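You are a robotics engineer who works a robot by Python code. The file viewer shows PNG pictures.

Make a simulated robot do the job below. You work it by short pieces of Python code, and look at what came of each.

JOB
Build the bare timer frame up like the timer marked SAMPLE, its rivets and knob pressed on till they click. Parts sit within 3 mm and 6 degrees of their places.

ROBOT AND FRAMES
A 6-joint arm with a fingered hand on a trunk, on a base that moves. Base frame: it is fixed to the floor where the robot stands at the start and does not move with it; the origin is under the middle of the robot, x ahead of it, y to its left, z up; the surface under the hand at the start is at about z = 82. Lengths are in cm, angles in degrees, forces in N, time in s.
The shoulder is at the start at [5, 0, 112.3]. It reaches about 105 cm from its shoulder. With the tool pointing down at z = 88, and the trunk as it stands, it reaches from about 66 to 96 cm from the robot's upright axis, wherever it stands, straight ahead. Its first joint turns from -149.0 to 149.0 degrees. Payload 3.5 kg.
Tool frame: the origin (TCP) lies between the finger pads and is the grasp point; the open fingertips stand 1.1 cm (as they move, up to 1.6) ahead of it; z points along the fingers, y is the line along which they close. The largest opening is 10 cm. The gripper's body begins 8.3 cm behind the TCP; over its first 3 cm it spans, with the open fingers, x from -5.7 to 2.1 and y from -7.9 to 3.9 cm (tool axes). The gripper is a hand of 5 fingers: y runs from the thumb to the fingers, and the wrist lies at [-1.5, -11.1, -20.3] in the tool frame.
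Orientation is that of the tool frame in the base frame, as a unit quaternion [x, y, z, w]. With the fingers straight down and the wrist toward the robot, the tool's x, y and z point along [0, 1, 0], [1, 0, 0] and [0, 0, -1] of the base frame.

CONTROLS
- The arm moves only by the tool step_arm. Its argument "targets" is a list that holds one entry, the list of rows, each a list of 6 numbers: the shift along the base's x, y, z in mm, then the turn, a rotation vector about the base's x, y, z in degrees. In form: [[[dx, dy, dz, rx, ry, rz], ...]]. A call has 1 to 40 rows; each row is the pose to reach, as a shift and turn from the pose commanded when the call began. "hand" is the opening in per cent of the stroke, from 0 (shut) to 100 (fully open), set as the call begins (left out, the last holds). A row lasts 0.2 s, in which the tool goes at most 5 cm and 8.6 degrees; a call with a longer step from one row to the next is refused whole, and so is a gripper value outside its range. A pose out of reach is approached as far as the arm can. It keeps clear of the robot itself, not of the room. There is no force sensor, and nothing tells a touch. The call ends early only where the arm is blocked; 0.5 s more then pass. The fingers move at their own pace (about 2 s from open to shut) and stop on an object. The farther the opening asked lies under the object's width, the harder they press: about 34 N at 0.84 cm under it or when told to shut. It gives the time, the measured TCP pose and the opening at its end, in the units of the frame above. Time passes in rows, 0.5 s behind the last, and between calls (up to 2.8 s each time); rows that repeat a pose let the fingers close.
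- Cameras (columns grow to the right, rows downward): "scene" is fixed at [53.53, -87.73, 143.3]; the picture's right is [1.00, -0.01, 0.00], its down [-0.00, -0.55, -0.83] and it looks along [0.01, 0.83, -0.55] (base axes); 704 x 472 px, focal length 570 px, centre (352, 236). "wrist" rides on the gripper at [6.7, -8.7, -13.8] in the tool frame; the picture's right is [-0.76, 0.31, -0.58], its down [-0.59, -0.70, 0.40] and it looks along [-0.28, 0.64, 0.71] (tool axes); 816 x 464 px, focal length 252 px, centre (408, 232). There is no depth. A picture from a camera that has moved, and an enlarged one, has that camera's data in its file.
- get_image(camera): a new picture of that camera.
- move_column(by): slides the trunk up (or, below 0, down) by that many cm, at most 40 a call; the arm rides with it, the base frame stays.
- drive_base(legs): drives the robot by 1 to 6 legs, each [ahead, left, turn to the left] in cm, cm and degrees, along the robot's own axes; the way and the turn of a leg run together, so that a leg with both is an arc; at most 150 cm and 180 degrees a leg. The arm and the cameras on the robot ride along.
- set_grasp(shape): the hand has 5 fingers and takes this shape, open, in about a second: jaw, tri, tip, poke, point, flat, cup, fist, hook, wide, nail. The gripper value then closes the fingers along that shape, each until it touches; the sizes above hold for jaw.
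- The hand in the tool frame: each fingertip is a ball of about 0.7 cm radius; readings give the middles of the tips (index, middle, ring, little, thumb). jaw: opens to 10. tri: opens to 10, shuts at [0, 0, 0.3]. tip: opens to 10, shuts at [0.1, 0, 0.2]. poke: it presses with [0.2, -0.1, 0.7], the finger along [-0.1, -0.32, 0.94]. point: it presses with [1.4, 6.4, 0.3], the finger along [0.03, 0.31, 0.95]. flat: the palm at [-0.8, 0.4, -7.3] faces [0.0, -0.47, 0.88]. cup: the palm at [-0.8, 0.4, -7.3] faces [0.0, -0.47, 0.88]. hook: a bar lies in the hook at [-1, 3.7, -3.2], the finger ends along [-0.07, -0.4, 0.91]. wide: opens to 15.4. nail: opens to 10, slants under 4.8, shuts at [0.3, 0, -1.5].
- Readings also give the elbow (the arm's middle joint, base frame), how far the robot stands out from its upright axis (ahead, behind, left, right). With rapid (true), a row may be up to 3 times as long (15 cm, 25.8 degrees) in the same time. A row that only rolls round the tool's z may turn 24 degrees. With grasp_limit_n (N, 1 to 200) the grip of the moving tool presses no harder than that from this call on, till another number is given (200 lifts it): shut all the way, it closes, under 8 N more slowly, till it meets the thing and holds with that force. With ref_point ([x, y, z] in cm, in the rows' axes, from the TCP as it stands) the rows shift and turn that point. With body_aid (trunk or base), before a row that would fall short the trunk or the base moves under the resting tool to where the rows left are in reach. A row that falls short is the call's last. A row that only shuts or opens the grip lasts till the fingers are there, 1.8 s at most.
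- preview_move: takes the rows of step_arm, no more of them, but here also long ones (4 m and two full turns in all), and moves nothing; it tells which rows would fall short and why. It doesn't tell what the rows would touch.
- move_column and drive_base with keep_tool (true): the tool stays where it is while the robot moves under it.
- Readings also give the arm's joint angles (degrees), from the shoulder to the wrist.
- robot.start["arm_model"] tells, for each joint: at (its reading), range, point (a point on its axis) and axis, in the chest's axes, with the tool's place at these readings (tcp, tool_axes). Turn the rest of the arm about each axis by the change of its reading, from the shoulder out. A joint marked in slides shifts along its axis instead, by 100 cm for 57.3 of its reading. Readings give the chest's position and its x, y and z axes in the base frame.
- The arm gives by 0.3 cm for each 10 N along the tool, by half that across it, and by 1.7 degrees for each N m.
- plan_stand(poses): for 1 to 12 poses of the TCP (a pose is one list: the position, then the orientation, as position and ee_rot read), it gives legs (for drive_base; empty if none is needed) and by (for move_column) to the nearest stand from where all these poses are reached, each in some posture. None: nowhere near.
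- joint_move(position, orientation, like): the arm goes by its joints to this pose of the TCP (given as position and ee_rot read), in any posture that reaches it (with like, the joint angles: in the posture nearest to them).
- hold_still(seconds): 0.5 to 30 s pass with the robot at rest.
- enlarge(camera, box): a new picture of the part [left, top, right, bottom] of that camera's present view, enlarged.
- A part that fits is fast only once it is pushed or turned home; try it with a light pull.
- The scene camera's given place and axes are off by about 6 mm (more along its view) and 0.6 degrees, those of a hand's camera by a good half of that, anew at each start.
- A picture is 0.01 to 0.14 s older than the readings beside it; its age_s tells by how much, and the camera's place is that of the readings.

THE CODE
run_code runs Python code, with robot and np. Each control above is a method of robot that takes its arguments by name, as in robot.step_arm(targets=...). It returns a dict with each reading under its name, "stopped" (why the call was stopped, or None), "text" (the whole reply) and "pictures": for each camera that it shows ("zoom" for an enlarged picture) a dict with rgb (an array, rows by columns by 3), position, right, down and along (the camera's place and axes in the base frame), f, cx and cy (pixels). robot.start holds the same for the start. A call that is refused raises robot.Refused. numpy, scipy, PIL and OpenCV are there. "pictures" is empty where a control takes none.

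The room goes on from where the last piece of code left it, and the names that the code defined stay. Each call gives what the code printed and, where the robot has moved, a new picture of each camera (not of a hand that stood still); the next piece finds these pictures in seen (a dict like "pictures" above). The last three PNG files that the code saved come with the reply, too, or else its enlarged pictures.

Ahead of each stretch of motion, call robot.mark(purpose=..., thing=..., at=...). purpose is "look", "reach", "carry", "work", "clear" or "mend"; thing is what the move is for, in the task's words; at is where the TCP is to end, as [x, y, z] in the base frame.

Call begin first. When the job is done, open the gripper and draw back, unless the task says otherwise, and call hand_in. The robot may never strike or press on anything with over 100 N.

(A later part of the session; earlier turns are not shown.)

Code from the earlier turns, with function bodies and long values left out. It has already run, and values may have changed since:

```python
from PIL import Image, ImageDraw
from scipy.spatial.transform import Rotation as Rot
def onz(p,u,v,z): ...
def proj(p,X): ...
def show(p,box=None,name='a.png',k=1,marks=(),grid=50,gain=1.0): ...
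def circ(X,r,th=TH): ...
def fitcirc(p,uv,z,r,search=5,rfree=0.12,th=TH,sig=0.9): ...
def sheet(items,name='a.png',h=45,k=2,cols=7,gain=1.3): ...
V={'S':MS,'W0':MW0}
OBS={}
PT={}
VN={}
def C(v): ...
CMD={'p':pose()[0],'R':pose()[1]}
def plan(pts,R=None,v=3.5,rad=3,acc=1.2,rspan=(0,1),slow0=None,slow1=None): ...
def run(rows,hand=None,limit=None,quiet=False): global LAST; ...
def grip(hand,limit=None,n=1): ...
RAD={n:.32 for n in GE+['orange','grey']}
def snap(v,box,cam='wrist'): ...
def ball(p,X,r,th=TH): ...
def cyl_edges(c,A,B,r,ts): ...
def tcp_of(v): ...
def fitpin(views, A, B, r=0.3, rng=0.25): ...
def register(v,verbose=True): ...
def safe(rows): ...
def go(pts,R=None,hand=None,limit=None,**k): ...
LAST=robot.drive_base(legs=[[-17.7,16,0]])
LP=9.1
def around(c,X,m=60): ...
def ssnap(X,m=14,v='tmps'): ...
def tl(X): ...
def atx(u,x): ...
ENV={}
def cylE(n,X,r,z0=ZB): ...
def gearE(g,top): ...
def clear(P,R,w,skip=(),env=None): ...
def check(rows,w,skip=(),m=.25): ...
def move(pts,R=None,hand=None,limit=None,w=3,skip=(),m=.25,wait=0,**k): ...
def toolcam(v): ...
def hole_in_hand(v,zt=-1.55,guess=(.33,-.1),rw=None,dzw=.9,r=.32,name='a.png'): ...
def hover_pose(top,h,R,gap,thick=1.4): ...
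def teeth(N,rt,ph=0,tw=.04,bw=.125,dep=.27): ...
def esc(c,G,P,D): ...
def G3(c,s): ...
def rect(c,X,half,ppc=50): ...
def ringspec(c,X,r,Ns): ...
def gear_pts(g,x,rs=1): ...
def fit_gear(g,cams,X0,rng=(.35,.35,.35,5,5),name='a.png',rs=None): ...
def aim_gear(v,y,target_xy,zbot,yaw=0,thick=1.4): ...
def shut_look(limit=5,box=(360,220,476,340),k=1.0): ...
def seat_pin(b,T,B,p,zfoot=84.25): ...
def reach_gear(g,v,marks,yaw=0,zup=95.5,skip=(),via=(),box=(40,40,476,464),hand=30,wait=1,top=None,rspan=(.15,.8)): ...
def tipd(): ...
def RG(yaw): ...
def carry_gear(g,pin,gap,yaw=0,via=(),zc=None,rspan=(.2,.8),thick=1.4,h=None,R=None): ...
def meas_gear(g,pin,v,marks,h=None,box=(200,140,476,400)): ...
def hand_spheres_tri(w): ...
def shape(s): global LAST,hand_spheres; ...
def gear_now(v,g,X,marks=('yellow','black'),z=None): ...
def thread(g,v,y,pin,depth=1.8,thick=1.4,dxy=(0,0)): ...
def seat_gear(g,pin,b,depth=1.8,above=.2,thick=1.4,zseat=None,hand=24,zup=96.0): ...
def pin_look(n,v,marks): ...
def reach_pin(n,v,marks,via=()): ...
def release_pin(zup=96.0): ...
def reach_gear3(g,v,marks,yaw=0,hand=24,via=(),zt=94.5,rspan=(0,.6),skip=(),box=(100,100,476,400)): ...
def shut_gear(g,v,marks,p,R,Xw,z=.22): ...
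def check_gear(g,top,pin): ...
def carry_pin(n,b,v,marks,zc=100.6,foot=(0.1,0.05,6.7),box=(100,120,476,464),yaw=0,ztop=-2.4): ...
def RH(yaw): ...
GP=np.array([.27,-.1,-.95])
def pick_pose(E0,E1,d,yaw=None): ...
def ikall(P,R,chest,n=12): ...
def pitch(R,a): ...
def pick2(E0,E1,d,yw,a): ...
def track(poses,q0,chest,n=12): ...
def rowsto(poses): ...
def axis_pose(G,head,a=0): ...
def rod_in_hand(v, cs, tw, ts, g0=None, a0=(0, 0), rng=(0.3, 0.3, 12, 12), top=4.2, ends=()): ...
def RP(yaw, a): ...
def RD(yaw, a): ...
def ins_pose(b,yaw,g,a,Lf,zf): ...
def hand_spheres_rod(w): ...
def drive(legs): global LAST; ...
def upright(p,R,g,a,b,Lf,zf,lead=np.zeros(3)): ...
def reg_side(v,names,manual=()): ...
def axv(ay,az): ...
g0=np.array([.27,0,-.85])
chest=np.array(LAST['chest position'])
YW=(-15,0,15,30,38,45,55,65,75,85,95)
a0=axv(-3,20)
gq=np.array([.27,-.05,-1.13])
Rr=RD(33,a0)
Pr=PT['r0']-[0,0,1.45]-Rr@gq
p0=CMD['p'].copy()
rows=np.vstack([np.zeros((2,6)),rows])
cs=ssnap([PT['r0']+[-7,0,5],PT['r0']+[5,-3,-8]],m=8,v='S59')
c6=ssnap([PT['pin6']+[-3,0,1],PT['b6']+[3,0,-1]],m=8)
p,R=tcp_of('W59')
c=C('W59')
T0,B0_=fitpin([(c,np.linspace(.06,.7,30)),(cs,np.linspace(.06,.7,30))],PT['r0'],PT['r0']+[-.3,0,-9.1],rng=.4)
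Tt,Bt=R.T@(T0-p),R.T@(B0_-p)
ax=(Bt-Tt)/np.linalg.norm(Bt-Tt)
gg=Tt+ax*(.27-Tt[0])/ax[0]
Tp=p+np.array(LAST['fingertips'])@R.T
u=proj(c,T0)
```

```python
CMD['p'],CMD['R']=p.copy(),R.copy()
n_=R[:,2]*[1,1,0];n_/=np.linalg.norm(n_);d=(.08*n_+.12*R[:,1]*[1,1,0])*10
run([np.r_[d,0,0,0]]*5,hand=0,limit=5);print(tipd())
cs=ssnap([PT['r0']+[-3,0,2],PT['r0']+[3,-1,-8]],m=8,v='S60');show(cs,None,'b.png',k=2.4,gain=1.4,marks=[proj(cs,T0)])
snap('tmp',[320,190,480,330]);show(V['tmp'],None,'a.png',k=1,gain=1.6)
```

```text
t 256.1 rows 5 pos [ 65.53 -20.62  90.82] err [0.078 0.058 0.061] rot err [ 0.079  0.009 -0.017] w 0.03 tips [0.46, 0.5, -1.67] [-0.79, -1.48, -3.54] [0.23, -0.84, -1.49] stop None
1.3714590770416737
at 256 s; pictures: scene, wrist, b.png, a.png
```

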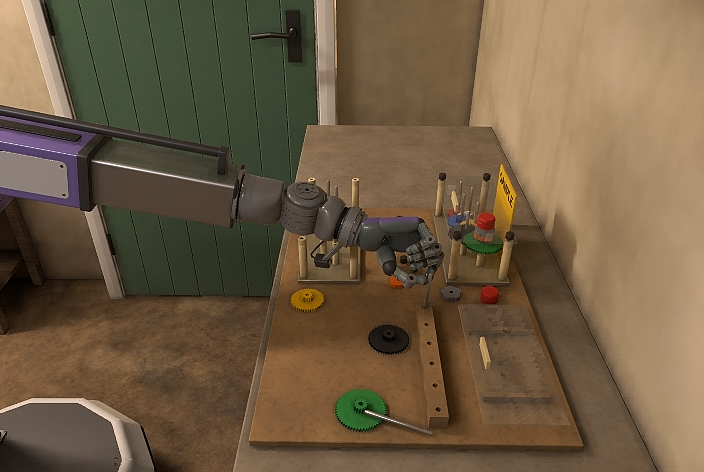

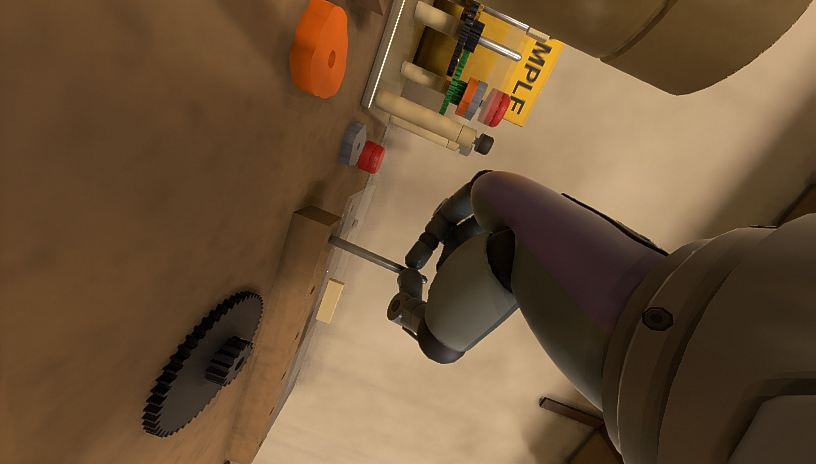

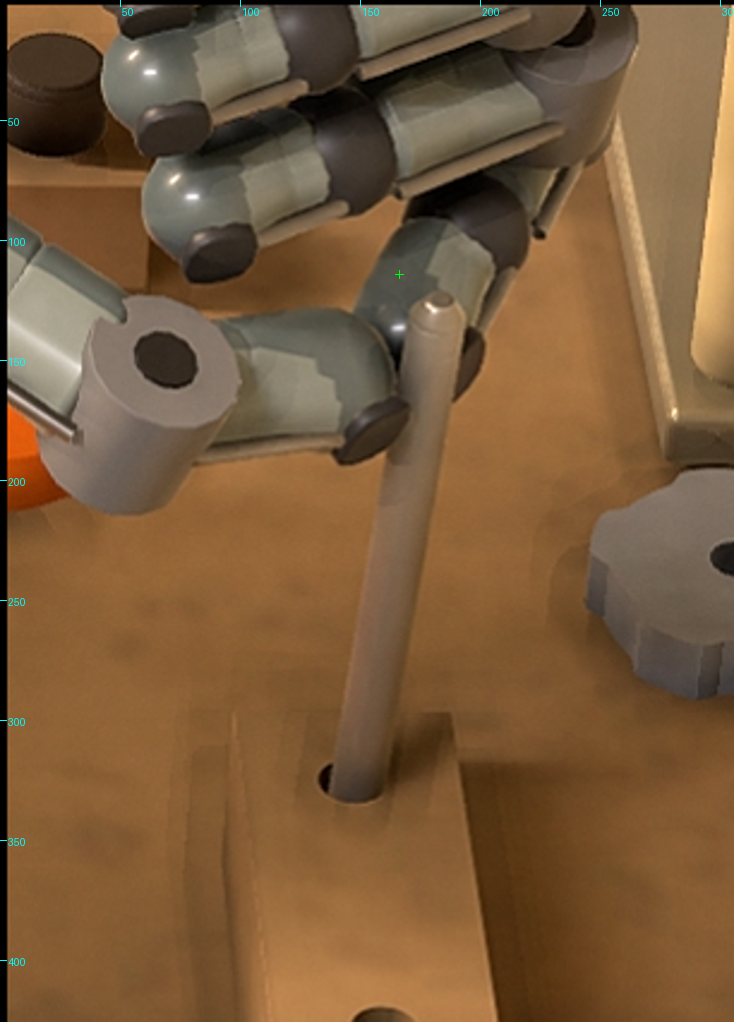

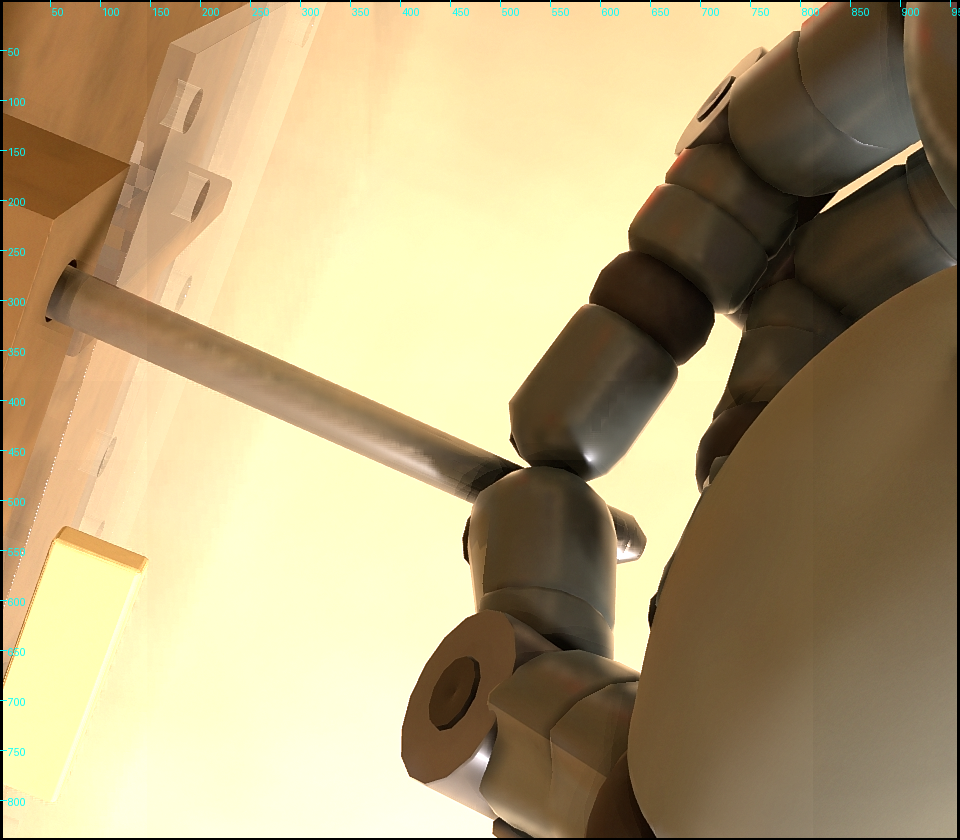

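```python
snap('W60',[200,60,520,400]);VN['W60']=VN['W59'].copy();c=C('W60')
for n in('grey','black'):
    u,rr=fitcirc(c,proj(c,PT[n]),PT[n][2],RAD[n],search=14,rfree=.03);OBS['W60',n]=u
register('W60');p,R=tcp_of('W60');c=C('W60')
T1,B1_=fitpin([(c,np.linspace(.3,.7,30)),(cs,np.linspace(.25,.7,30))],T0+[.4,-.45,0],B0_+[-.05,.05,0],rng=.25)
Tt,Bt=R.T@(T1-p),R.T@(B1_-p);ax=(Bt-Tt)/np.linalg.norm(Bt-Tt);gg=Tt+ax*(.27-Tt[0])/ax[0]
print(T1,B1_,'groove',gg,'axis',np.degrees(np.arcsin(ax[1:])),'above grip',np.linalg.norm(gg-Tt))
im=[]
for v in('W54','W57','W58','W60'):
    cc=C(v);pp,RR=tcp_of(v);u=proj(cc,pp+RR@GP);im.append(show(cc,[u[0]-130,u[1]-110,u[0]+150,u[1]+110],None,k=2,gain=1.8,grid=0,marks=[u]))
I=Image.new('RGB',(im[0].width*2,im[0].height*2))
for i,m_ in enumerate(im): I.paste(m_,(i%2*im[0].width,i//2*im[0].height))
I.save('a.png')
im=[]
for v,X in(('S57',PT['b6']+[0,0,4.6]),('S58',PT['b6']+[0,0,1.7]),('S60',T1-[0,0,1.4])):
    cc=C(v);u=proj(cc,X);im.append(show(cc,[u[0]-55,u[1]-55,u[0]+55,u[1]+55],None,k=4.5,gain=1.7,grid=0))
I=Image.new('RGB',(im[0].width*3,im[0].height))
for i,m_ in enumerate(im): I.paste(m_,(i*im[0].width,0))
I.save('b.png')
```

```text
W60 VN [-0.002  0.004  0.017 -0.06   0.083  0.024] res {'grey': 0.4, 'black': 0.2} tcp [ 65.502 -20.652  90.703] tcp-cmd [ 0.05   0.026 -0.056] rot [ 0.056  0.105 -0.019]
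[ 65.163 -20.125  92.333] [ 64.728 -19.591  83.233] groove [ 0.27  -0.014 -0.7  ] axis [-3.381 15.786] above grip 1.6480351113249927
at 256 s; pictures: a.png, b.png
```

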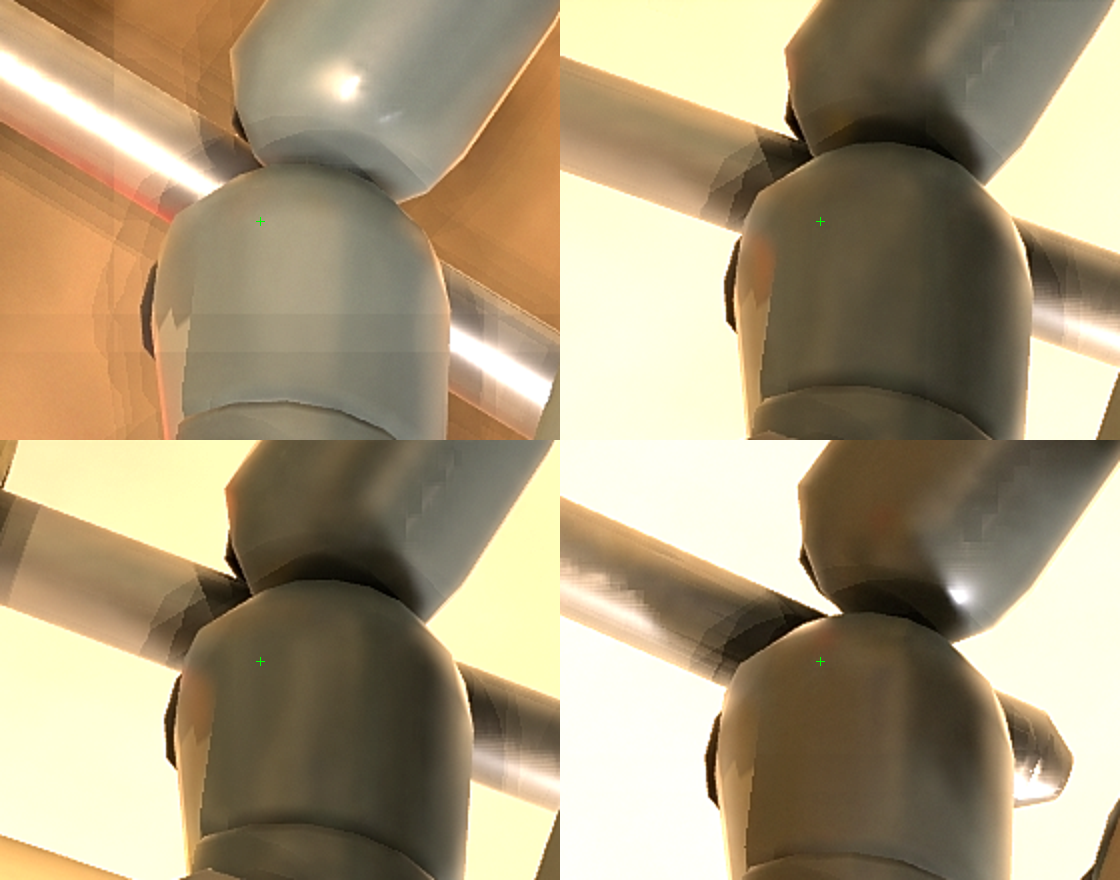

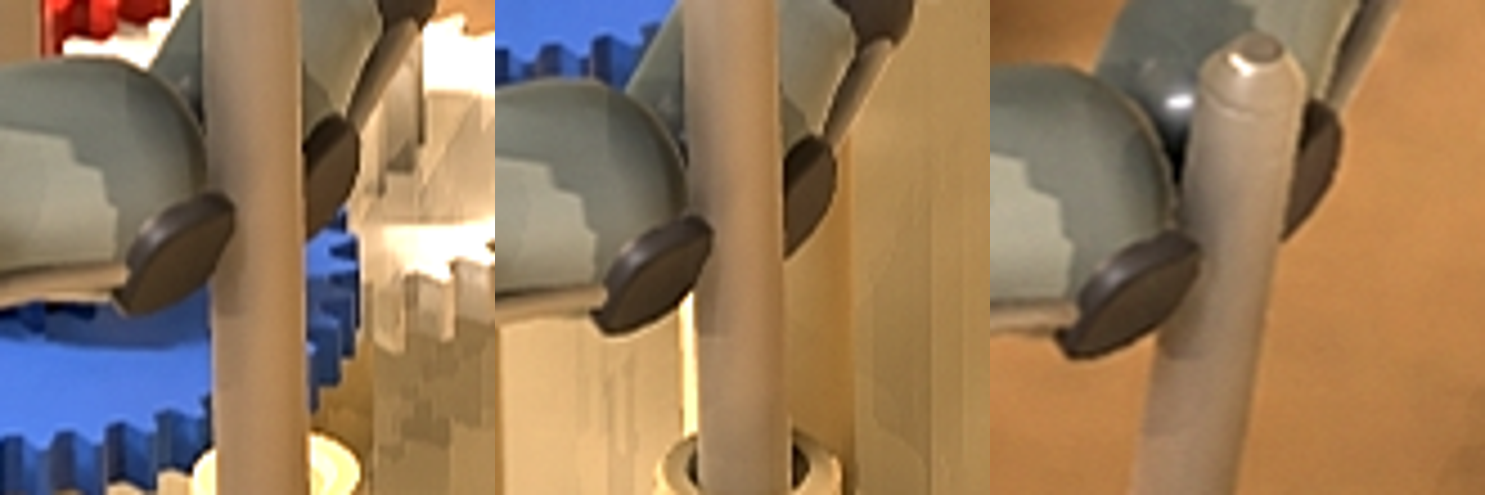

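```python
CMD['p'],CMD['R']=p.copy(),R.copy()
n_=R[:,2]*[1,1,0];n_/=np.linalg.norm(n_);d=(.47*n_-.05*R[:,1]*[1,1,0])*10
robot.mark(purpose='mend',thing='pin in the rack',at=(p+d/10).round(2).tolist())
run([np.zeros(6),np.zeros(6),np.r_[d*.5,0,0,0],np.r_[d,0,0,0]],hand=12)
def rack_pin_state(v,Tg):
    snap(v,[200,60,520,400]);VN[v]=VN['W60'].copy();c=C(v)
    for n in('grey','black'):
        u,rr=fitcirc(c,proj(c,PT[n]),PT[n][2],RAD[n],search=14,rfree=.03);OBS[v,n]=u
    register(v);p,R=tcp_of(v);c=C(v);cs=ssnap([PT['r0']+[-3,0,2],PT['r0']+[3,-1,-8]],m=8,v='S'+v[1:])
    T1,B1_=fitpin([(c,np.linspace(.3,.7,30)),(cs,np.linspace(.25,.7,30))],Tg,B0_+[-.03,.03,0],rng=.27)
    Tt,Bt=R.T@(T1-p),R.T@(B1_-p);ax=(Bt-Tt)/np.linalg.norm(Bt-Tt);gg=Tt+ax*(.27-Tt[0])/ax[0]
    print(T1,B1_,'groove',gg,'axis',np.degrees(np.arcsin(ax[1:])),'above grip',np.linalg.norm(gg-Tt))
    u=proj(c,p+R@GP);show(c,[u[0]-230,u[1]-130,u[0]+170,u[1]+130],'a.png',k=2,gain=1.8,grid=0,marks=[u]+list(cyl_edges(c,T1,B1_,.3,np.linspace(.03,.7,40))))
    u=proj(cs,T1-[0,0,1.4]);show(cs,[u[0]-65,u[1]-55,u[0]+55,u[1]+95],'b.png',k=4.5,gain=1.7,grid=0,marks=list(cyl_edges(cs,T1,B1_,.3,np.linspace(.03,.7,40))))
    return p,R,T1,B1_,gg,ax
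p,R,T1,B1_,gg,ax=rack_pin_state('W61',T1)
```

```text
t 258.0 rows 4 pos [ 65.62 -21.13  90.87] err [-0.103 -0.061  0.167] rot err [ 0.023 -0.095  0.001] w 1.24 tips [0.43, 1.39, -1.44] [-0.93, -1.19, -3.17] [0.11, -1.37, -1.47] stop None
W61 VN [-0.003  0.03   0.03   0.041  0.123 -0.108] res {'grey': 0.5, 'black': 0.2} tcp [ 65.655 -21.103  90.772] tcp-cmd [-0.067 -0.034  0.069] rot [-0.017 -0.071  0.035]
[ 65.191 -20.182  92.333] [ 64.712 -19.582  83.233] groove [ 0.27   0.105 -1.12 ] axis [-3.437 15.232] above grip 1.4297332933874387
at 258 s; pictures: scene, wrist, a.png, b.png
```

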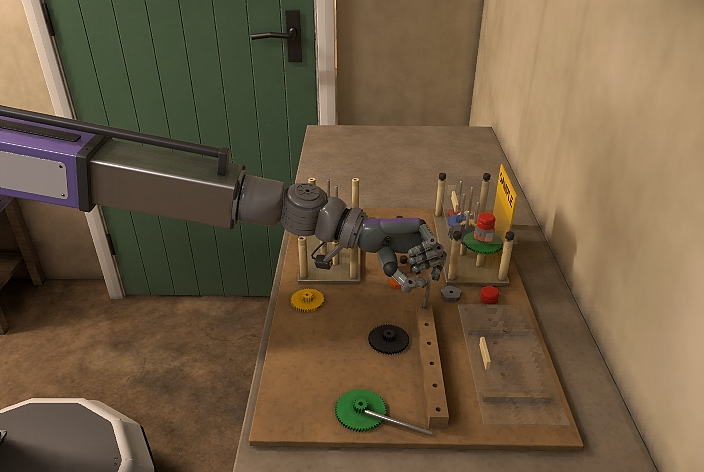

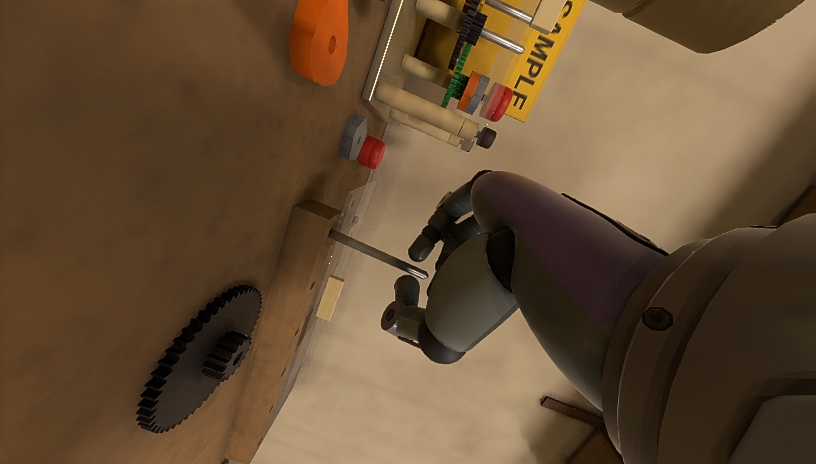

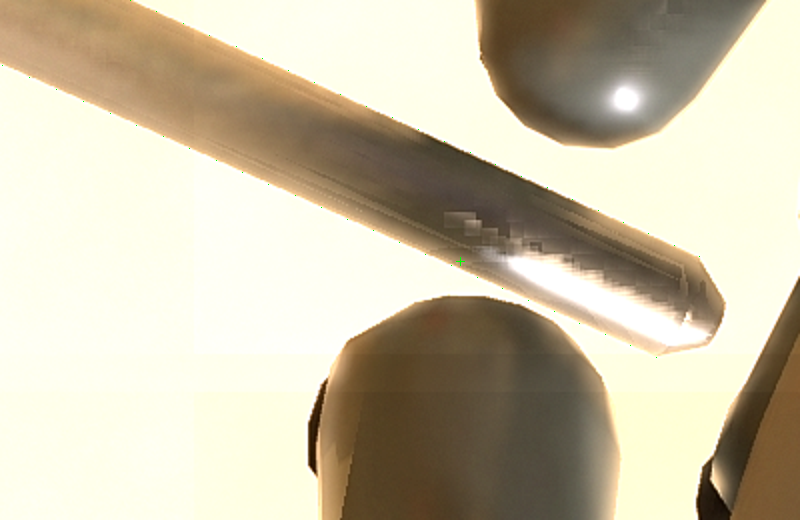

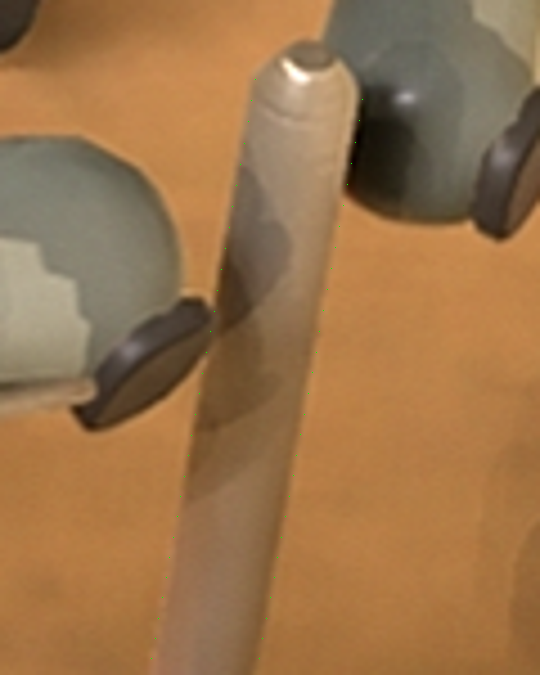

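```python
CMD['p'],CMD['R']=p.copy(),R.copy()
grip(0,limit=5);print(tipd())
Pu=np.r_[64.76,-19.66,90.85]-R@np.array([.27,.02,-.87]);Pu[2]=p[2]+.25;print(Pu-p)
go([Pu],v=.35);print(tipd())
p,R,T1,B1_,gg,ax=rack_pin_state('W62',T0+[0,0,.25])
```

```text
t 259.2 rows 1 pos [ 65.78 -20.95  90.97] err [0.125 0.153 0.198] rot err [ 0.04  -0.024 -0.033] w 0.05 tips [0.47, 0.68, -1.64] [-0.78, -1.26, -3.54] [0.3, -0.81, -1.65] stop None
1.4996999699939988
[-0.416  0.669  0.25 ]
t 260.1 rows 3 pos [ 65.28 -20.44  91.12] err [ 0.041 -0.006  0.098] rot err [ 0.04  -0.024 -0.033] w 0.01 tips [0.49, 0.56, -1.62] [-0.82, -1.57, -4.49] [0.35, -0.77, -1.45] stop None
1.3481097878140342
W62 VN [-0.004  0.022  0.014 -0.098  0.066 -0.034] res {'grey': 0.5, 'black': 0.2} tcp [ 65.294 -20.464  90.945] tcp-cmd [ 0.055 -0.03  -0.077] rot [-0.063  0.035 -0.101]
[ 64.853 -19.704  92.583] [ 64.827 -19.593  83.233] groove [ 0.27   0.05  -0.855] axis [-2.667 19.356] above grip 1.5958158648196297
at 260 s; pictures: scene, wrist, a.png, b.png
```

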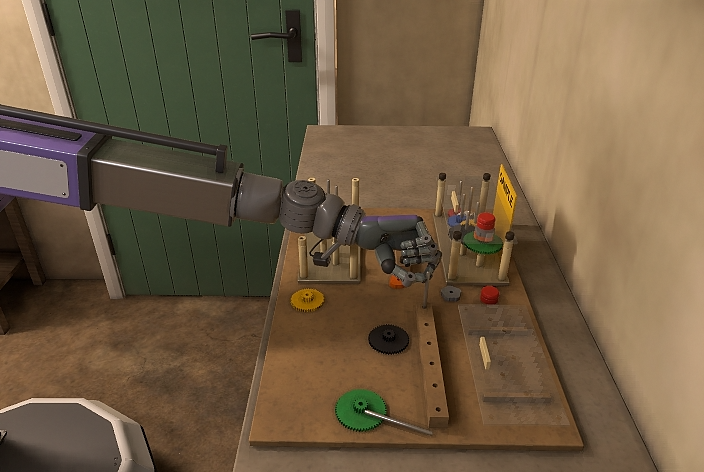

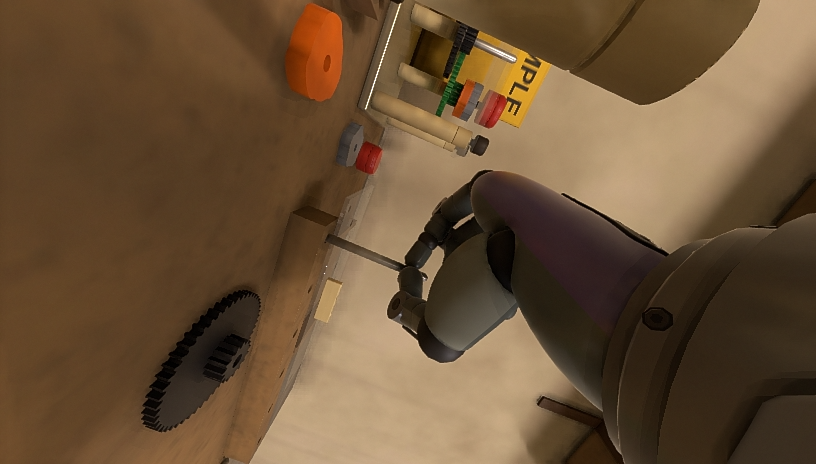

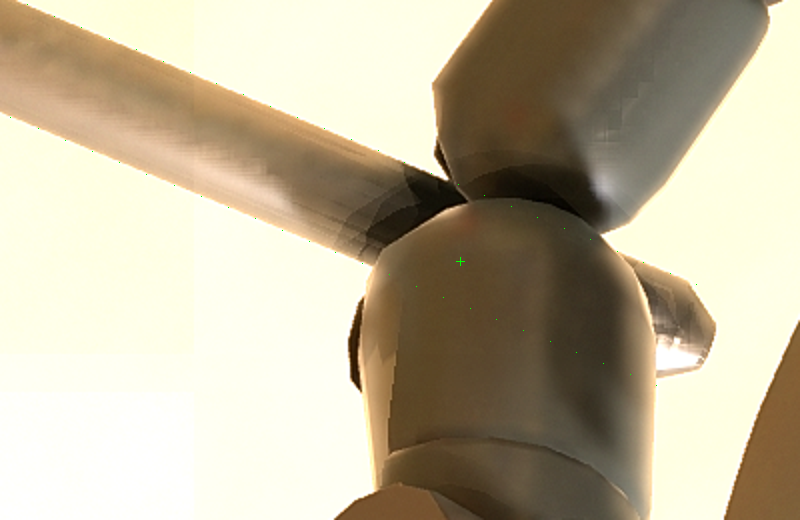

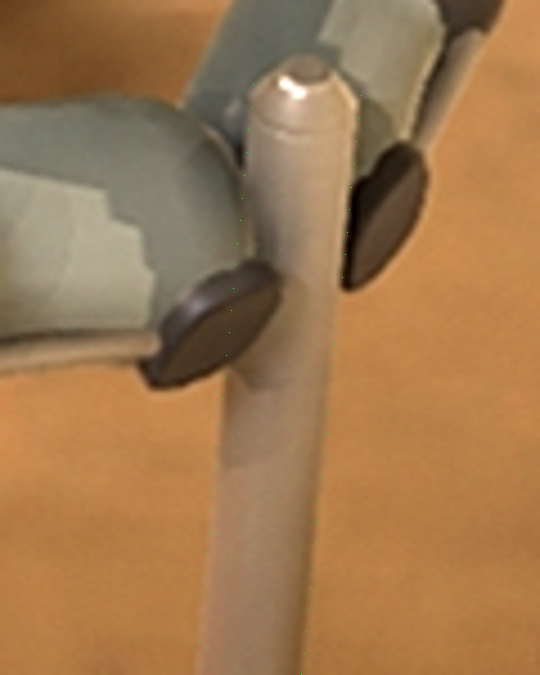

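```python
g,a=gg.copy(),ax.copy();Lf=7.6;HELD=(g,a,Lf);ENV.pop('r0')
CMD['p'],CMD['R']=p.copy(),R.copy()
a1=axv(-3,21);Ph,Rh=ins_pose('b4',25,g,a1,Lf,.55)
robot.mark(purpose='carry',thing='pin to the fourth boss',at=Ph.round(2).tolist())
move([np.r_[p[:2],98.6],np.r_[Ph[:2],98.6],Ph],Rh,rad=[2.5,2],w=.5,skip=('rack',),m=.4,slow0=(2.6,.8),slow1=(2.5,1),rspan=(.25,.85));print(tipd(),LAST['joint angles'])
snap('W63',[200,60,520,400]);c=C('W63');p,R=tcp_of('W63')
show(c,None,'a.png',k=.5,gain=1.4,marks=[proj(c,PT[n]) for n in('b4','b5','pin6','pin3','pin2','pNR','pNL','pFR')],grid=200)
cs=ssnap([PT['b4']+[-4,0,10.5],PT['b4']+[4,-3,-2]],m=8,v='S63');show(cs,None,'b.png',k=1.7,gain=1.4,marks=[proj(cs,PT['b4']),proj(cs,PT['pin6'])])
```

```text
clearance (0.29, 'board', 'rod', [65.3, -20.5, 90.9])
Traceback (most recent call last):
  File "code164", line 5, in <module>
    move([np.r_[p[:2],98.6],np.r_[Ph[:2],98.6],Ph],Rh,rad=[2.5,2],w=.5,skip=('rack',),m=.4,slow0=(2.6,.8),slow1=(2.5,1),rspan=(.25,.85));print(tipd(),LAST['joint angles'])
    ~~~~^^^^^^^^^^^^^^^^^^^^^^^^^^^^^^^^^^^^^^^^^^^^^^^^^^^^^^^^^^^^^^^^^^^^^^^^^^^^^^^^^^^^^^^^^^^^^^^^^^^^^^^^^^^^^^^^^^^^^^^^^^^^^^^^
  File "code80", line 11, in move
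    rows=plan(pts,R,**k);check(rows,w,skip,m)
                         ~~~~~^^^^^^^^^^^^^^^
  File "code80", line 9, in check
    if worst[0]<m: raise RuntimeError('too near')
                   ^^^^^^^^^^^^^^^^^^^^^^^^^^^^^^
RuntimeError: too near
at 260 s; pictures: none, as the robot has not moved
```

```python
move([np.r_[p[:2],98.6],np.r_[Ph[:2],98.6],Ph],Rh,rad=[2.5,2],w=.5,skip=('rack','board'),m=.4,slow0=(2.6,.8),slow1=(2.5,1),rspan=(.25,.85));print(tipd(),LAST['joint angles'])
snap('W63',[200,60,520,400]);c=C('W63');p,R=tcp_of('W63')
show(c,None,'a.png',k=.5,gain=1.4,marks=[proj(c,PT[n]) for n in('b4','b5','pin6','pin3','pin2','pNR','pNL','pFR')],grid=200)
cs=ssnap([PT['b4']+[-4,0,10.5],PT['b4']+[4,-3,-2]],m=8,v='S63');show(cs,None,'b.png',k=1.7,gain=1.4,marks=[proj(cs,PT['b4']),proj(cs,PT['pin6'])])
```

```text
clearance (0.65, 'b4', 'rod', [51.0, -0.1, 95.4])
t 263.7 rows 16 pos [50.96 -0.06 95.6 ] err [-0.067  0.08   0.178] rot err [-0.207  0.143  0.145] w 0.01 tips [0.49, 0.56, -1.62] [-0.82, -1.46, -4.23] [0.35, -0.77, -1.45] stop None
1.3481097878140342 [-22.6, 81.5, 0.0, 5.4, -77.4, -47.3, 12.9]
at 264 s; pictures: scene, wrist, a.png, b.png
```

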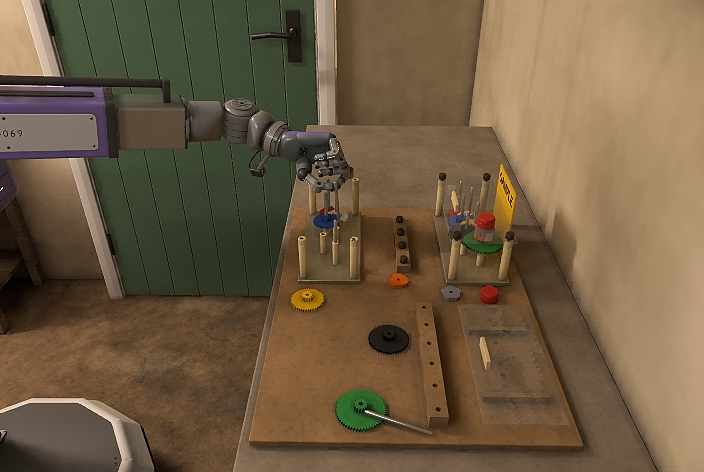

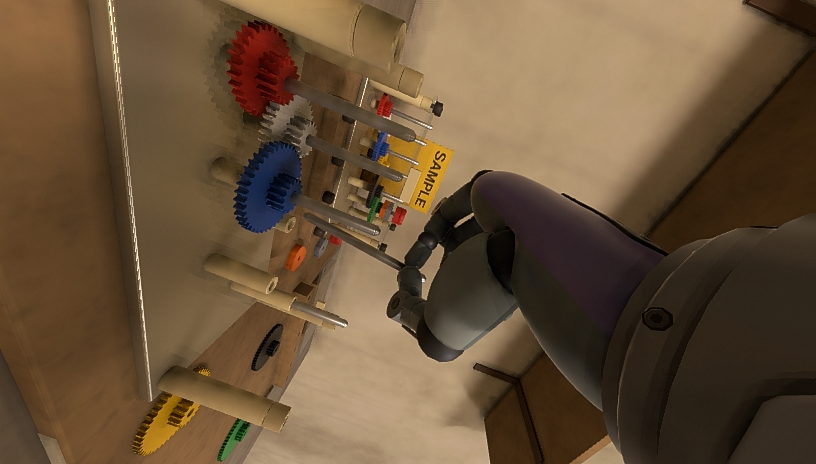

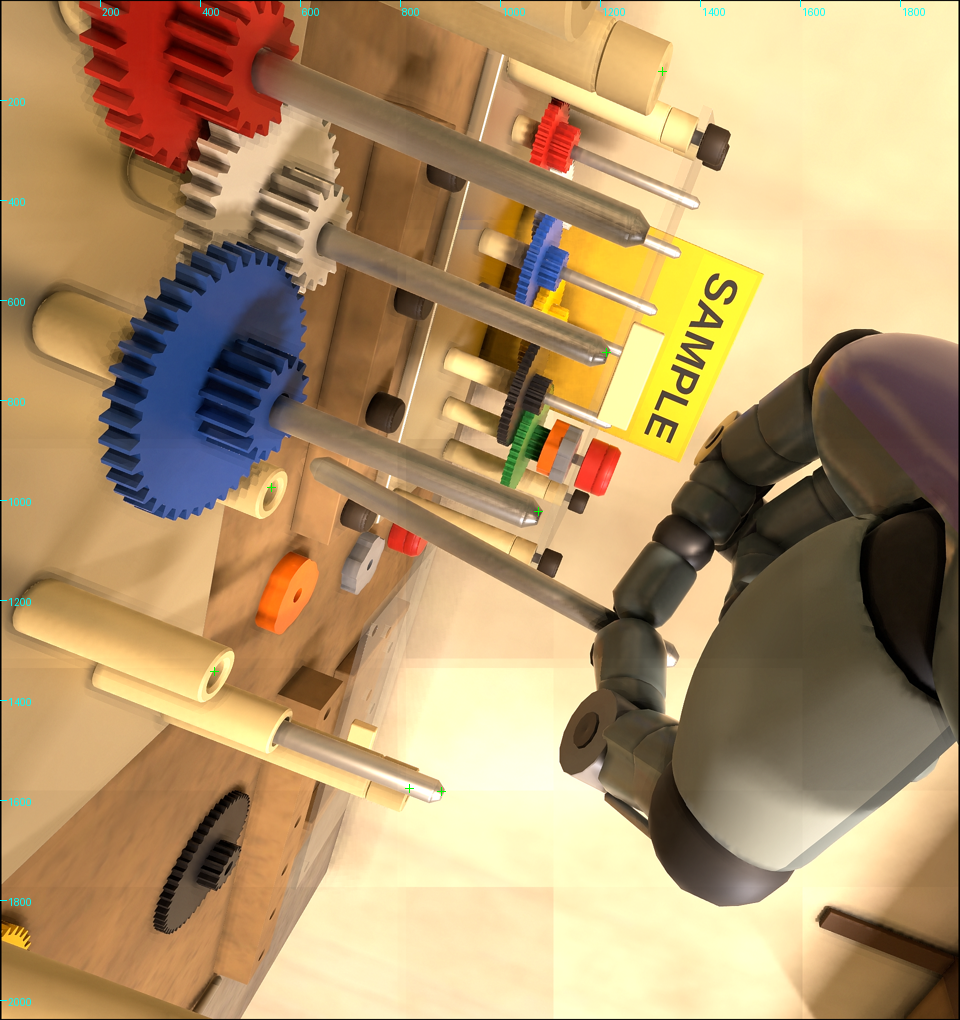

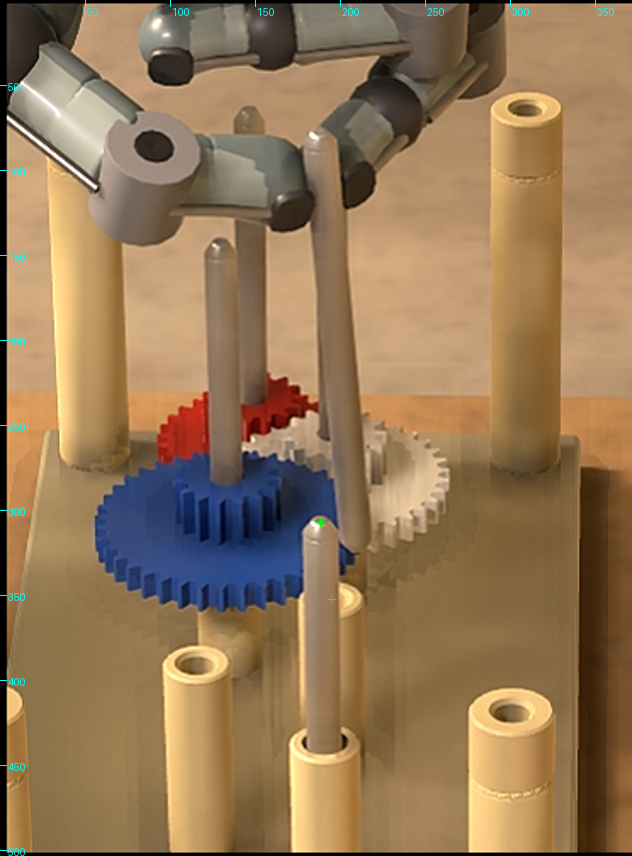

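```python
it=[]
for n,uv in(('b4',(542,985)),('b5',(434,1352)),('orange',(595,1191)),('grey',(738,1128))):
    u,rr=fitcirc(c,np.array(uv,float),PT[n][2],RAD[n],search=6,rfree=.03);OBS['W63',n]=u;it.append((n,V['W63'],u,[proj(c,circ(onz(c,*u,PT[n][2]),rr)),u]))
sheet(it,'c.png',h=70,k=1.5)
register('W63');p,R=tcp_of('W63')
g2,a2,T,B=rod_in_hand('W63',cs,[(.04,.75)],[(.03,.95)],g0=g,a0=(4,19),rng=(.15,.15,5,5),top=7.65)
print('foot-boss',T-PT['b4'],'up',(B-T)/LP)
```

```text
W63 VN [-0.002 -0.04   0.025 -0.089  0.18  -0.049] res {'b4': 1.2, 'b5': 1.4, 'orange': 0.9, 'grey': 0.4} tcp [50.974 -0.047 95.407] tcp-cmd [-0.053  0.093 -0.015] rot [-0.187  0.192  0.088]
grip [ 0.27   0.096 -0.806] axis [0.954 0.05  0.295] [ 2.849 17.173] top [51.145  1.516 87.847] foot [50.618  0.621 96.887]
foot-boss [0.452 0.824 0.518] up [-0.058 -0.098  0.993]
at 264 s; pictures: c.png, a.png, b.png
```

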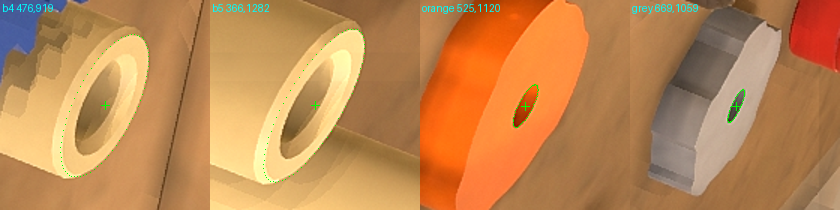

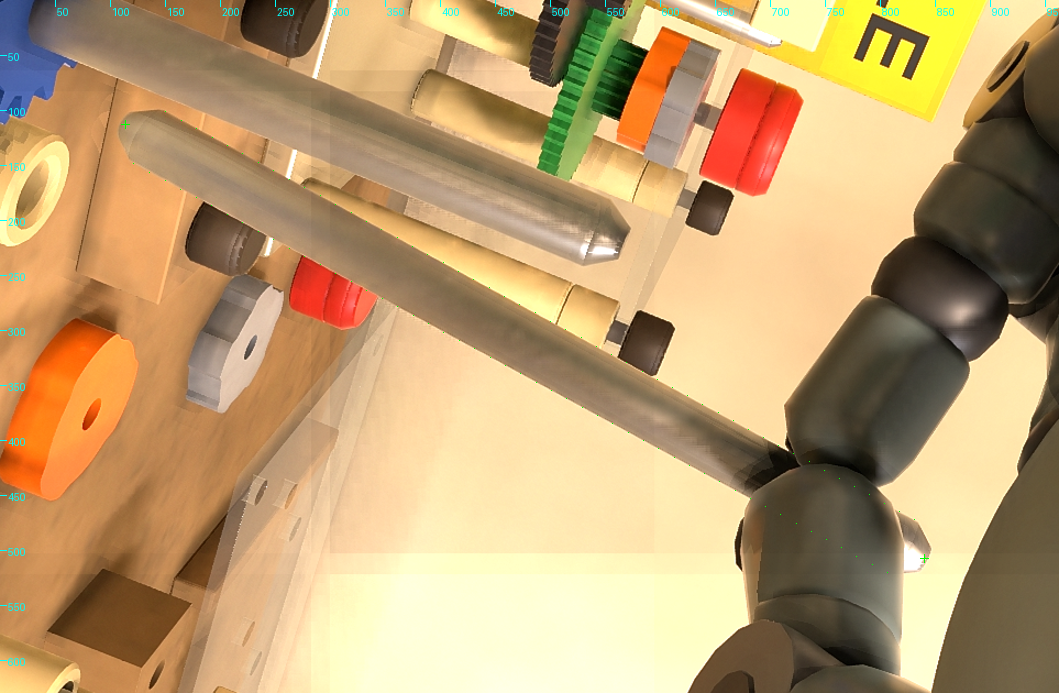

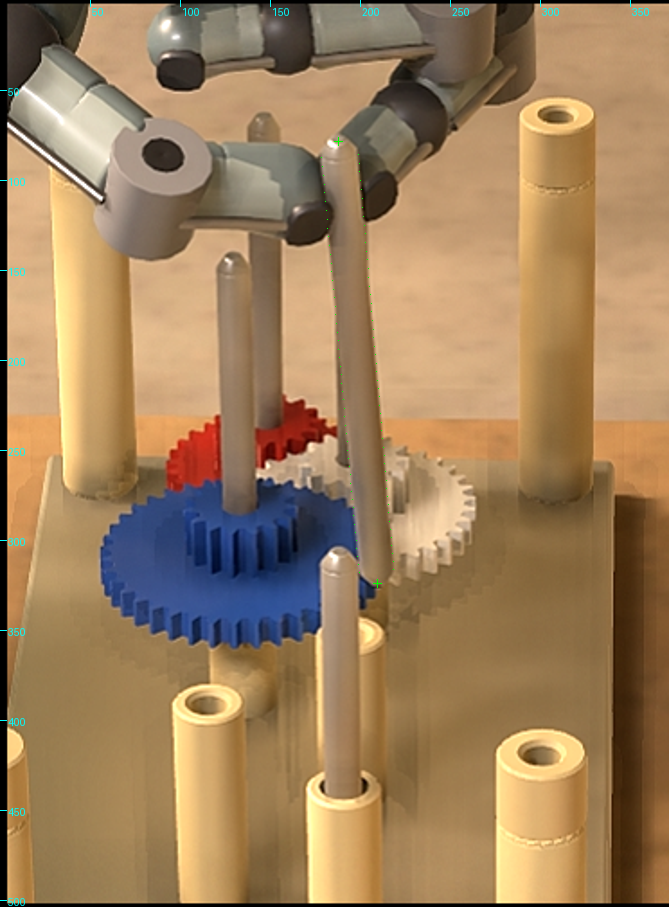

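```python
g,a=g2,a2;Lf=7.65;HELD=(g,a,Lf);CMD['p'],CMD['R']=p.copy(),R.copy()
P1,R1=upright(p,R,g,a,'b4',Lf,.35)
print([(d,clear(P1-[0,0,.35+d],R1,1.2,skip=('b4','frame'))) for d in(0,.8,1.2,1.6,2)])
robot.mark(purpose='carry',thing='pin into the fourth boss',at=P1.round(2).tolist())
rv=np.degrees(Rot.from_matrix(R1@R.T).as_rotvec());rows=np.array([np.r_[(P1-p)*10*f,rv*f] for f in(.3,.75,1)])
safe(rows);run(rows)
snap('W64',[240,130,480,340]);VN['W64']=VN['W63'].copy();p,R=reg_side('W64',['b4','b5','orange'])
cs=ssnap([PT['b4']+[-4,0,10.5],PT['b4']+[4,-3,-2]],m=8,v='S64')
g2,a2,T,B=rod_in_hand('W64',cs,[(.04,.75)],[(.25,.95)],g0=g,a0=(3,17),rng=(.15,.15,4,4),top=Lf)
print('foot-boss',T-PT['b4'],'up',(B-T)/LP)
```

```text
[(0, (0.89, 'bluew', 'rod')), (0.8, (0.75, 'bluew', 'rod')), (1.2, (0.51, 'pin2', 'index')), (1.6, (0.18, 'pin2', 'index')), (2, (-0.09, 'pin2', 'index'))]
t 264.6 rows 3 pos [51.04 -0.19 95.55] err [ 0.074 -0.071  0.197] rot err [ 0.239 -0.048  0.092] w 0.01 tips [0.49, 0.56, -1.62] [-0.82, -1.46, -4.23] [0.35, -0.77, -1.45] stop None
W64 VN [ 0.018  0.004  0.035 -0.132  0.146 -0.143] res {'b4': 1.1, 'b5': 1.3, 'orange': 0.9} tcp [50.918 -0.148 95.377] tcp-cmd [-0.047 -0.03   0.024] rot [ 0.418 -0.116 -0.022]
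grip [ 0.27   0.127 -0.745] axis [0.949 0.063 0.309] [ 3.622 18.   ] top [50.855  0.621 87.69 ] foot [50.669  0.624 96.788]
foot-boss [ 0.162 -0.072  0.361] up [-0.02  0.    1.  ]
at 265 s; pictures: scene, wrist, a.png, b.png
```

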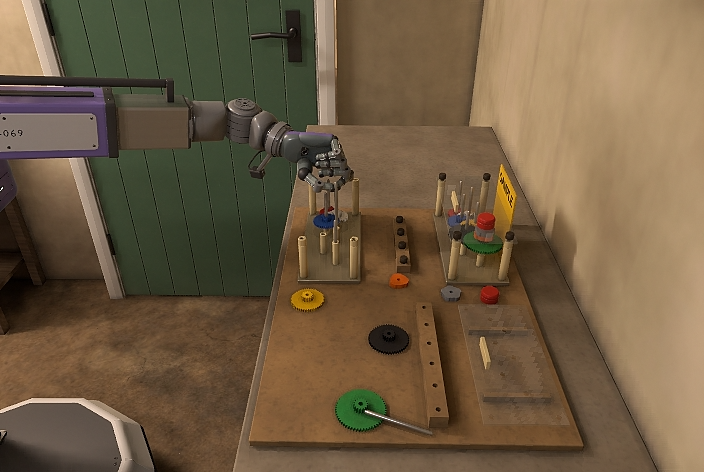

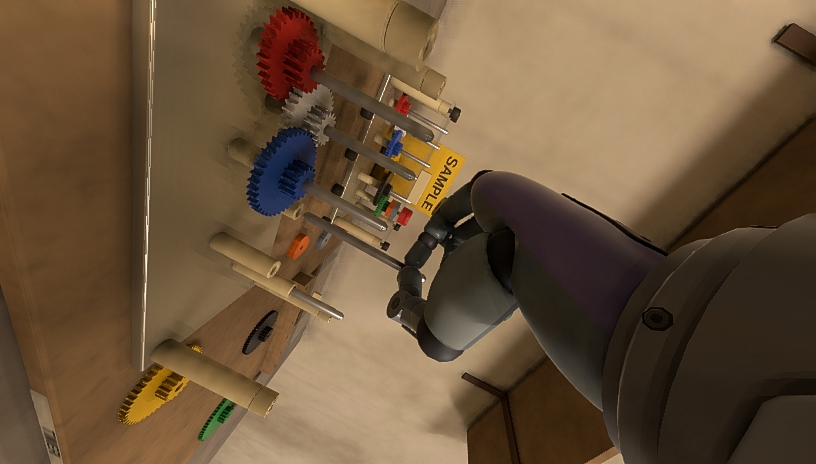

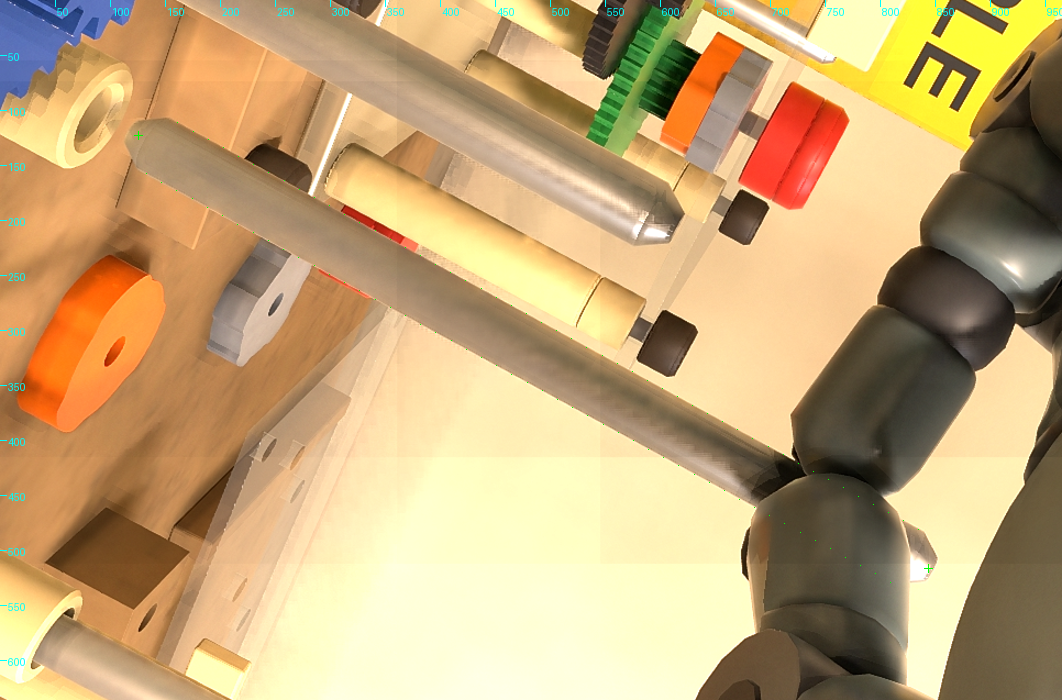

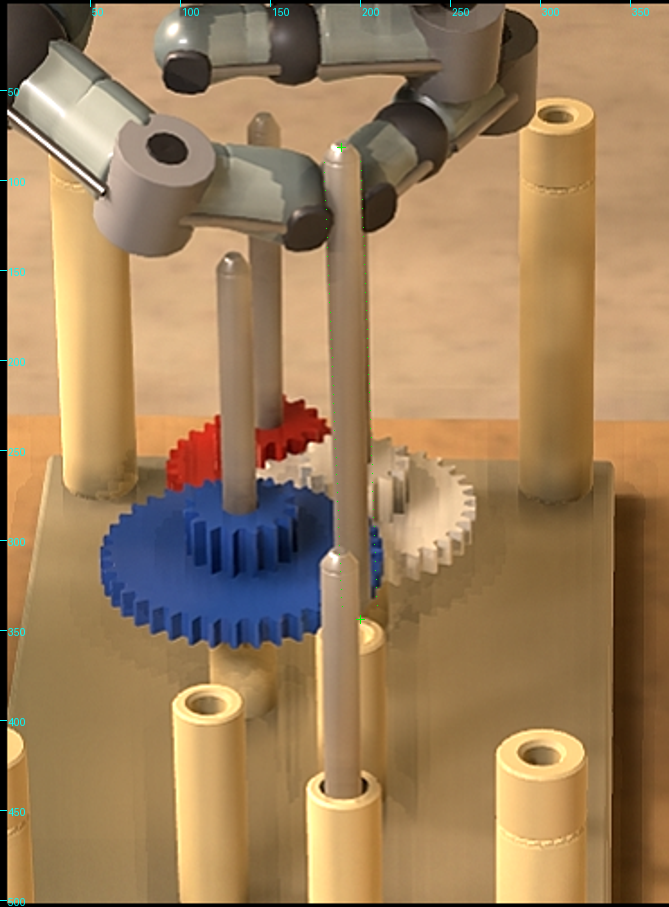

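```python
CMD['p'],CMD['R']=p.copy(),R.copy();P2=p+[-.02,0,-1.45]
robot.mark(purpose='carry',thing='pin into the fourth boss',at=P2.round(2).tolist())
move([P2],v=.35,w=.5,skip=('b4',),m=.3);print(tipd())
snap('tmp',[270,170,470,320]);show(V['tmp'],None,'a.png',k=.9,gain=1.4)
cs=ssnap([PT['b4']+[-4,0,10.5],PT['b4']+[4,-3,-2]],m=8);show(cs,None,'b.png',k=1.5,gain=1.4,marks=[proj(cs,PT['b4']+[0,0,LP-1.1])])
```

```text
clearance (0.59, 'pin2', 'index', [50.9, -0.1, 93.9])
t 266.0 rows 5 pos [51.01 -0.09 94.13] err [0.112 0.058 0.203] rot err [0.091 0.194 0.063] w 0.01 tips [0.49, 0.56, -1.62] [-0.82, -1.46, -4.23] [0.35, -0.77, -1.45] stop None
1.3481097878140342
at 266 s; pictures: scene, wrist, a.png, b.png
```

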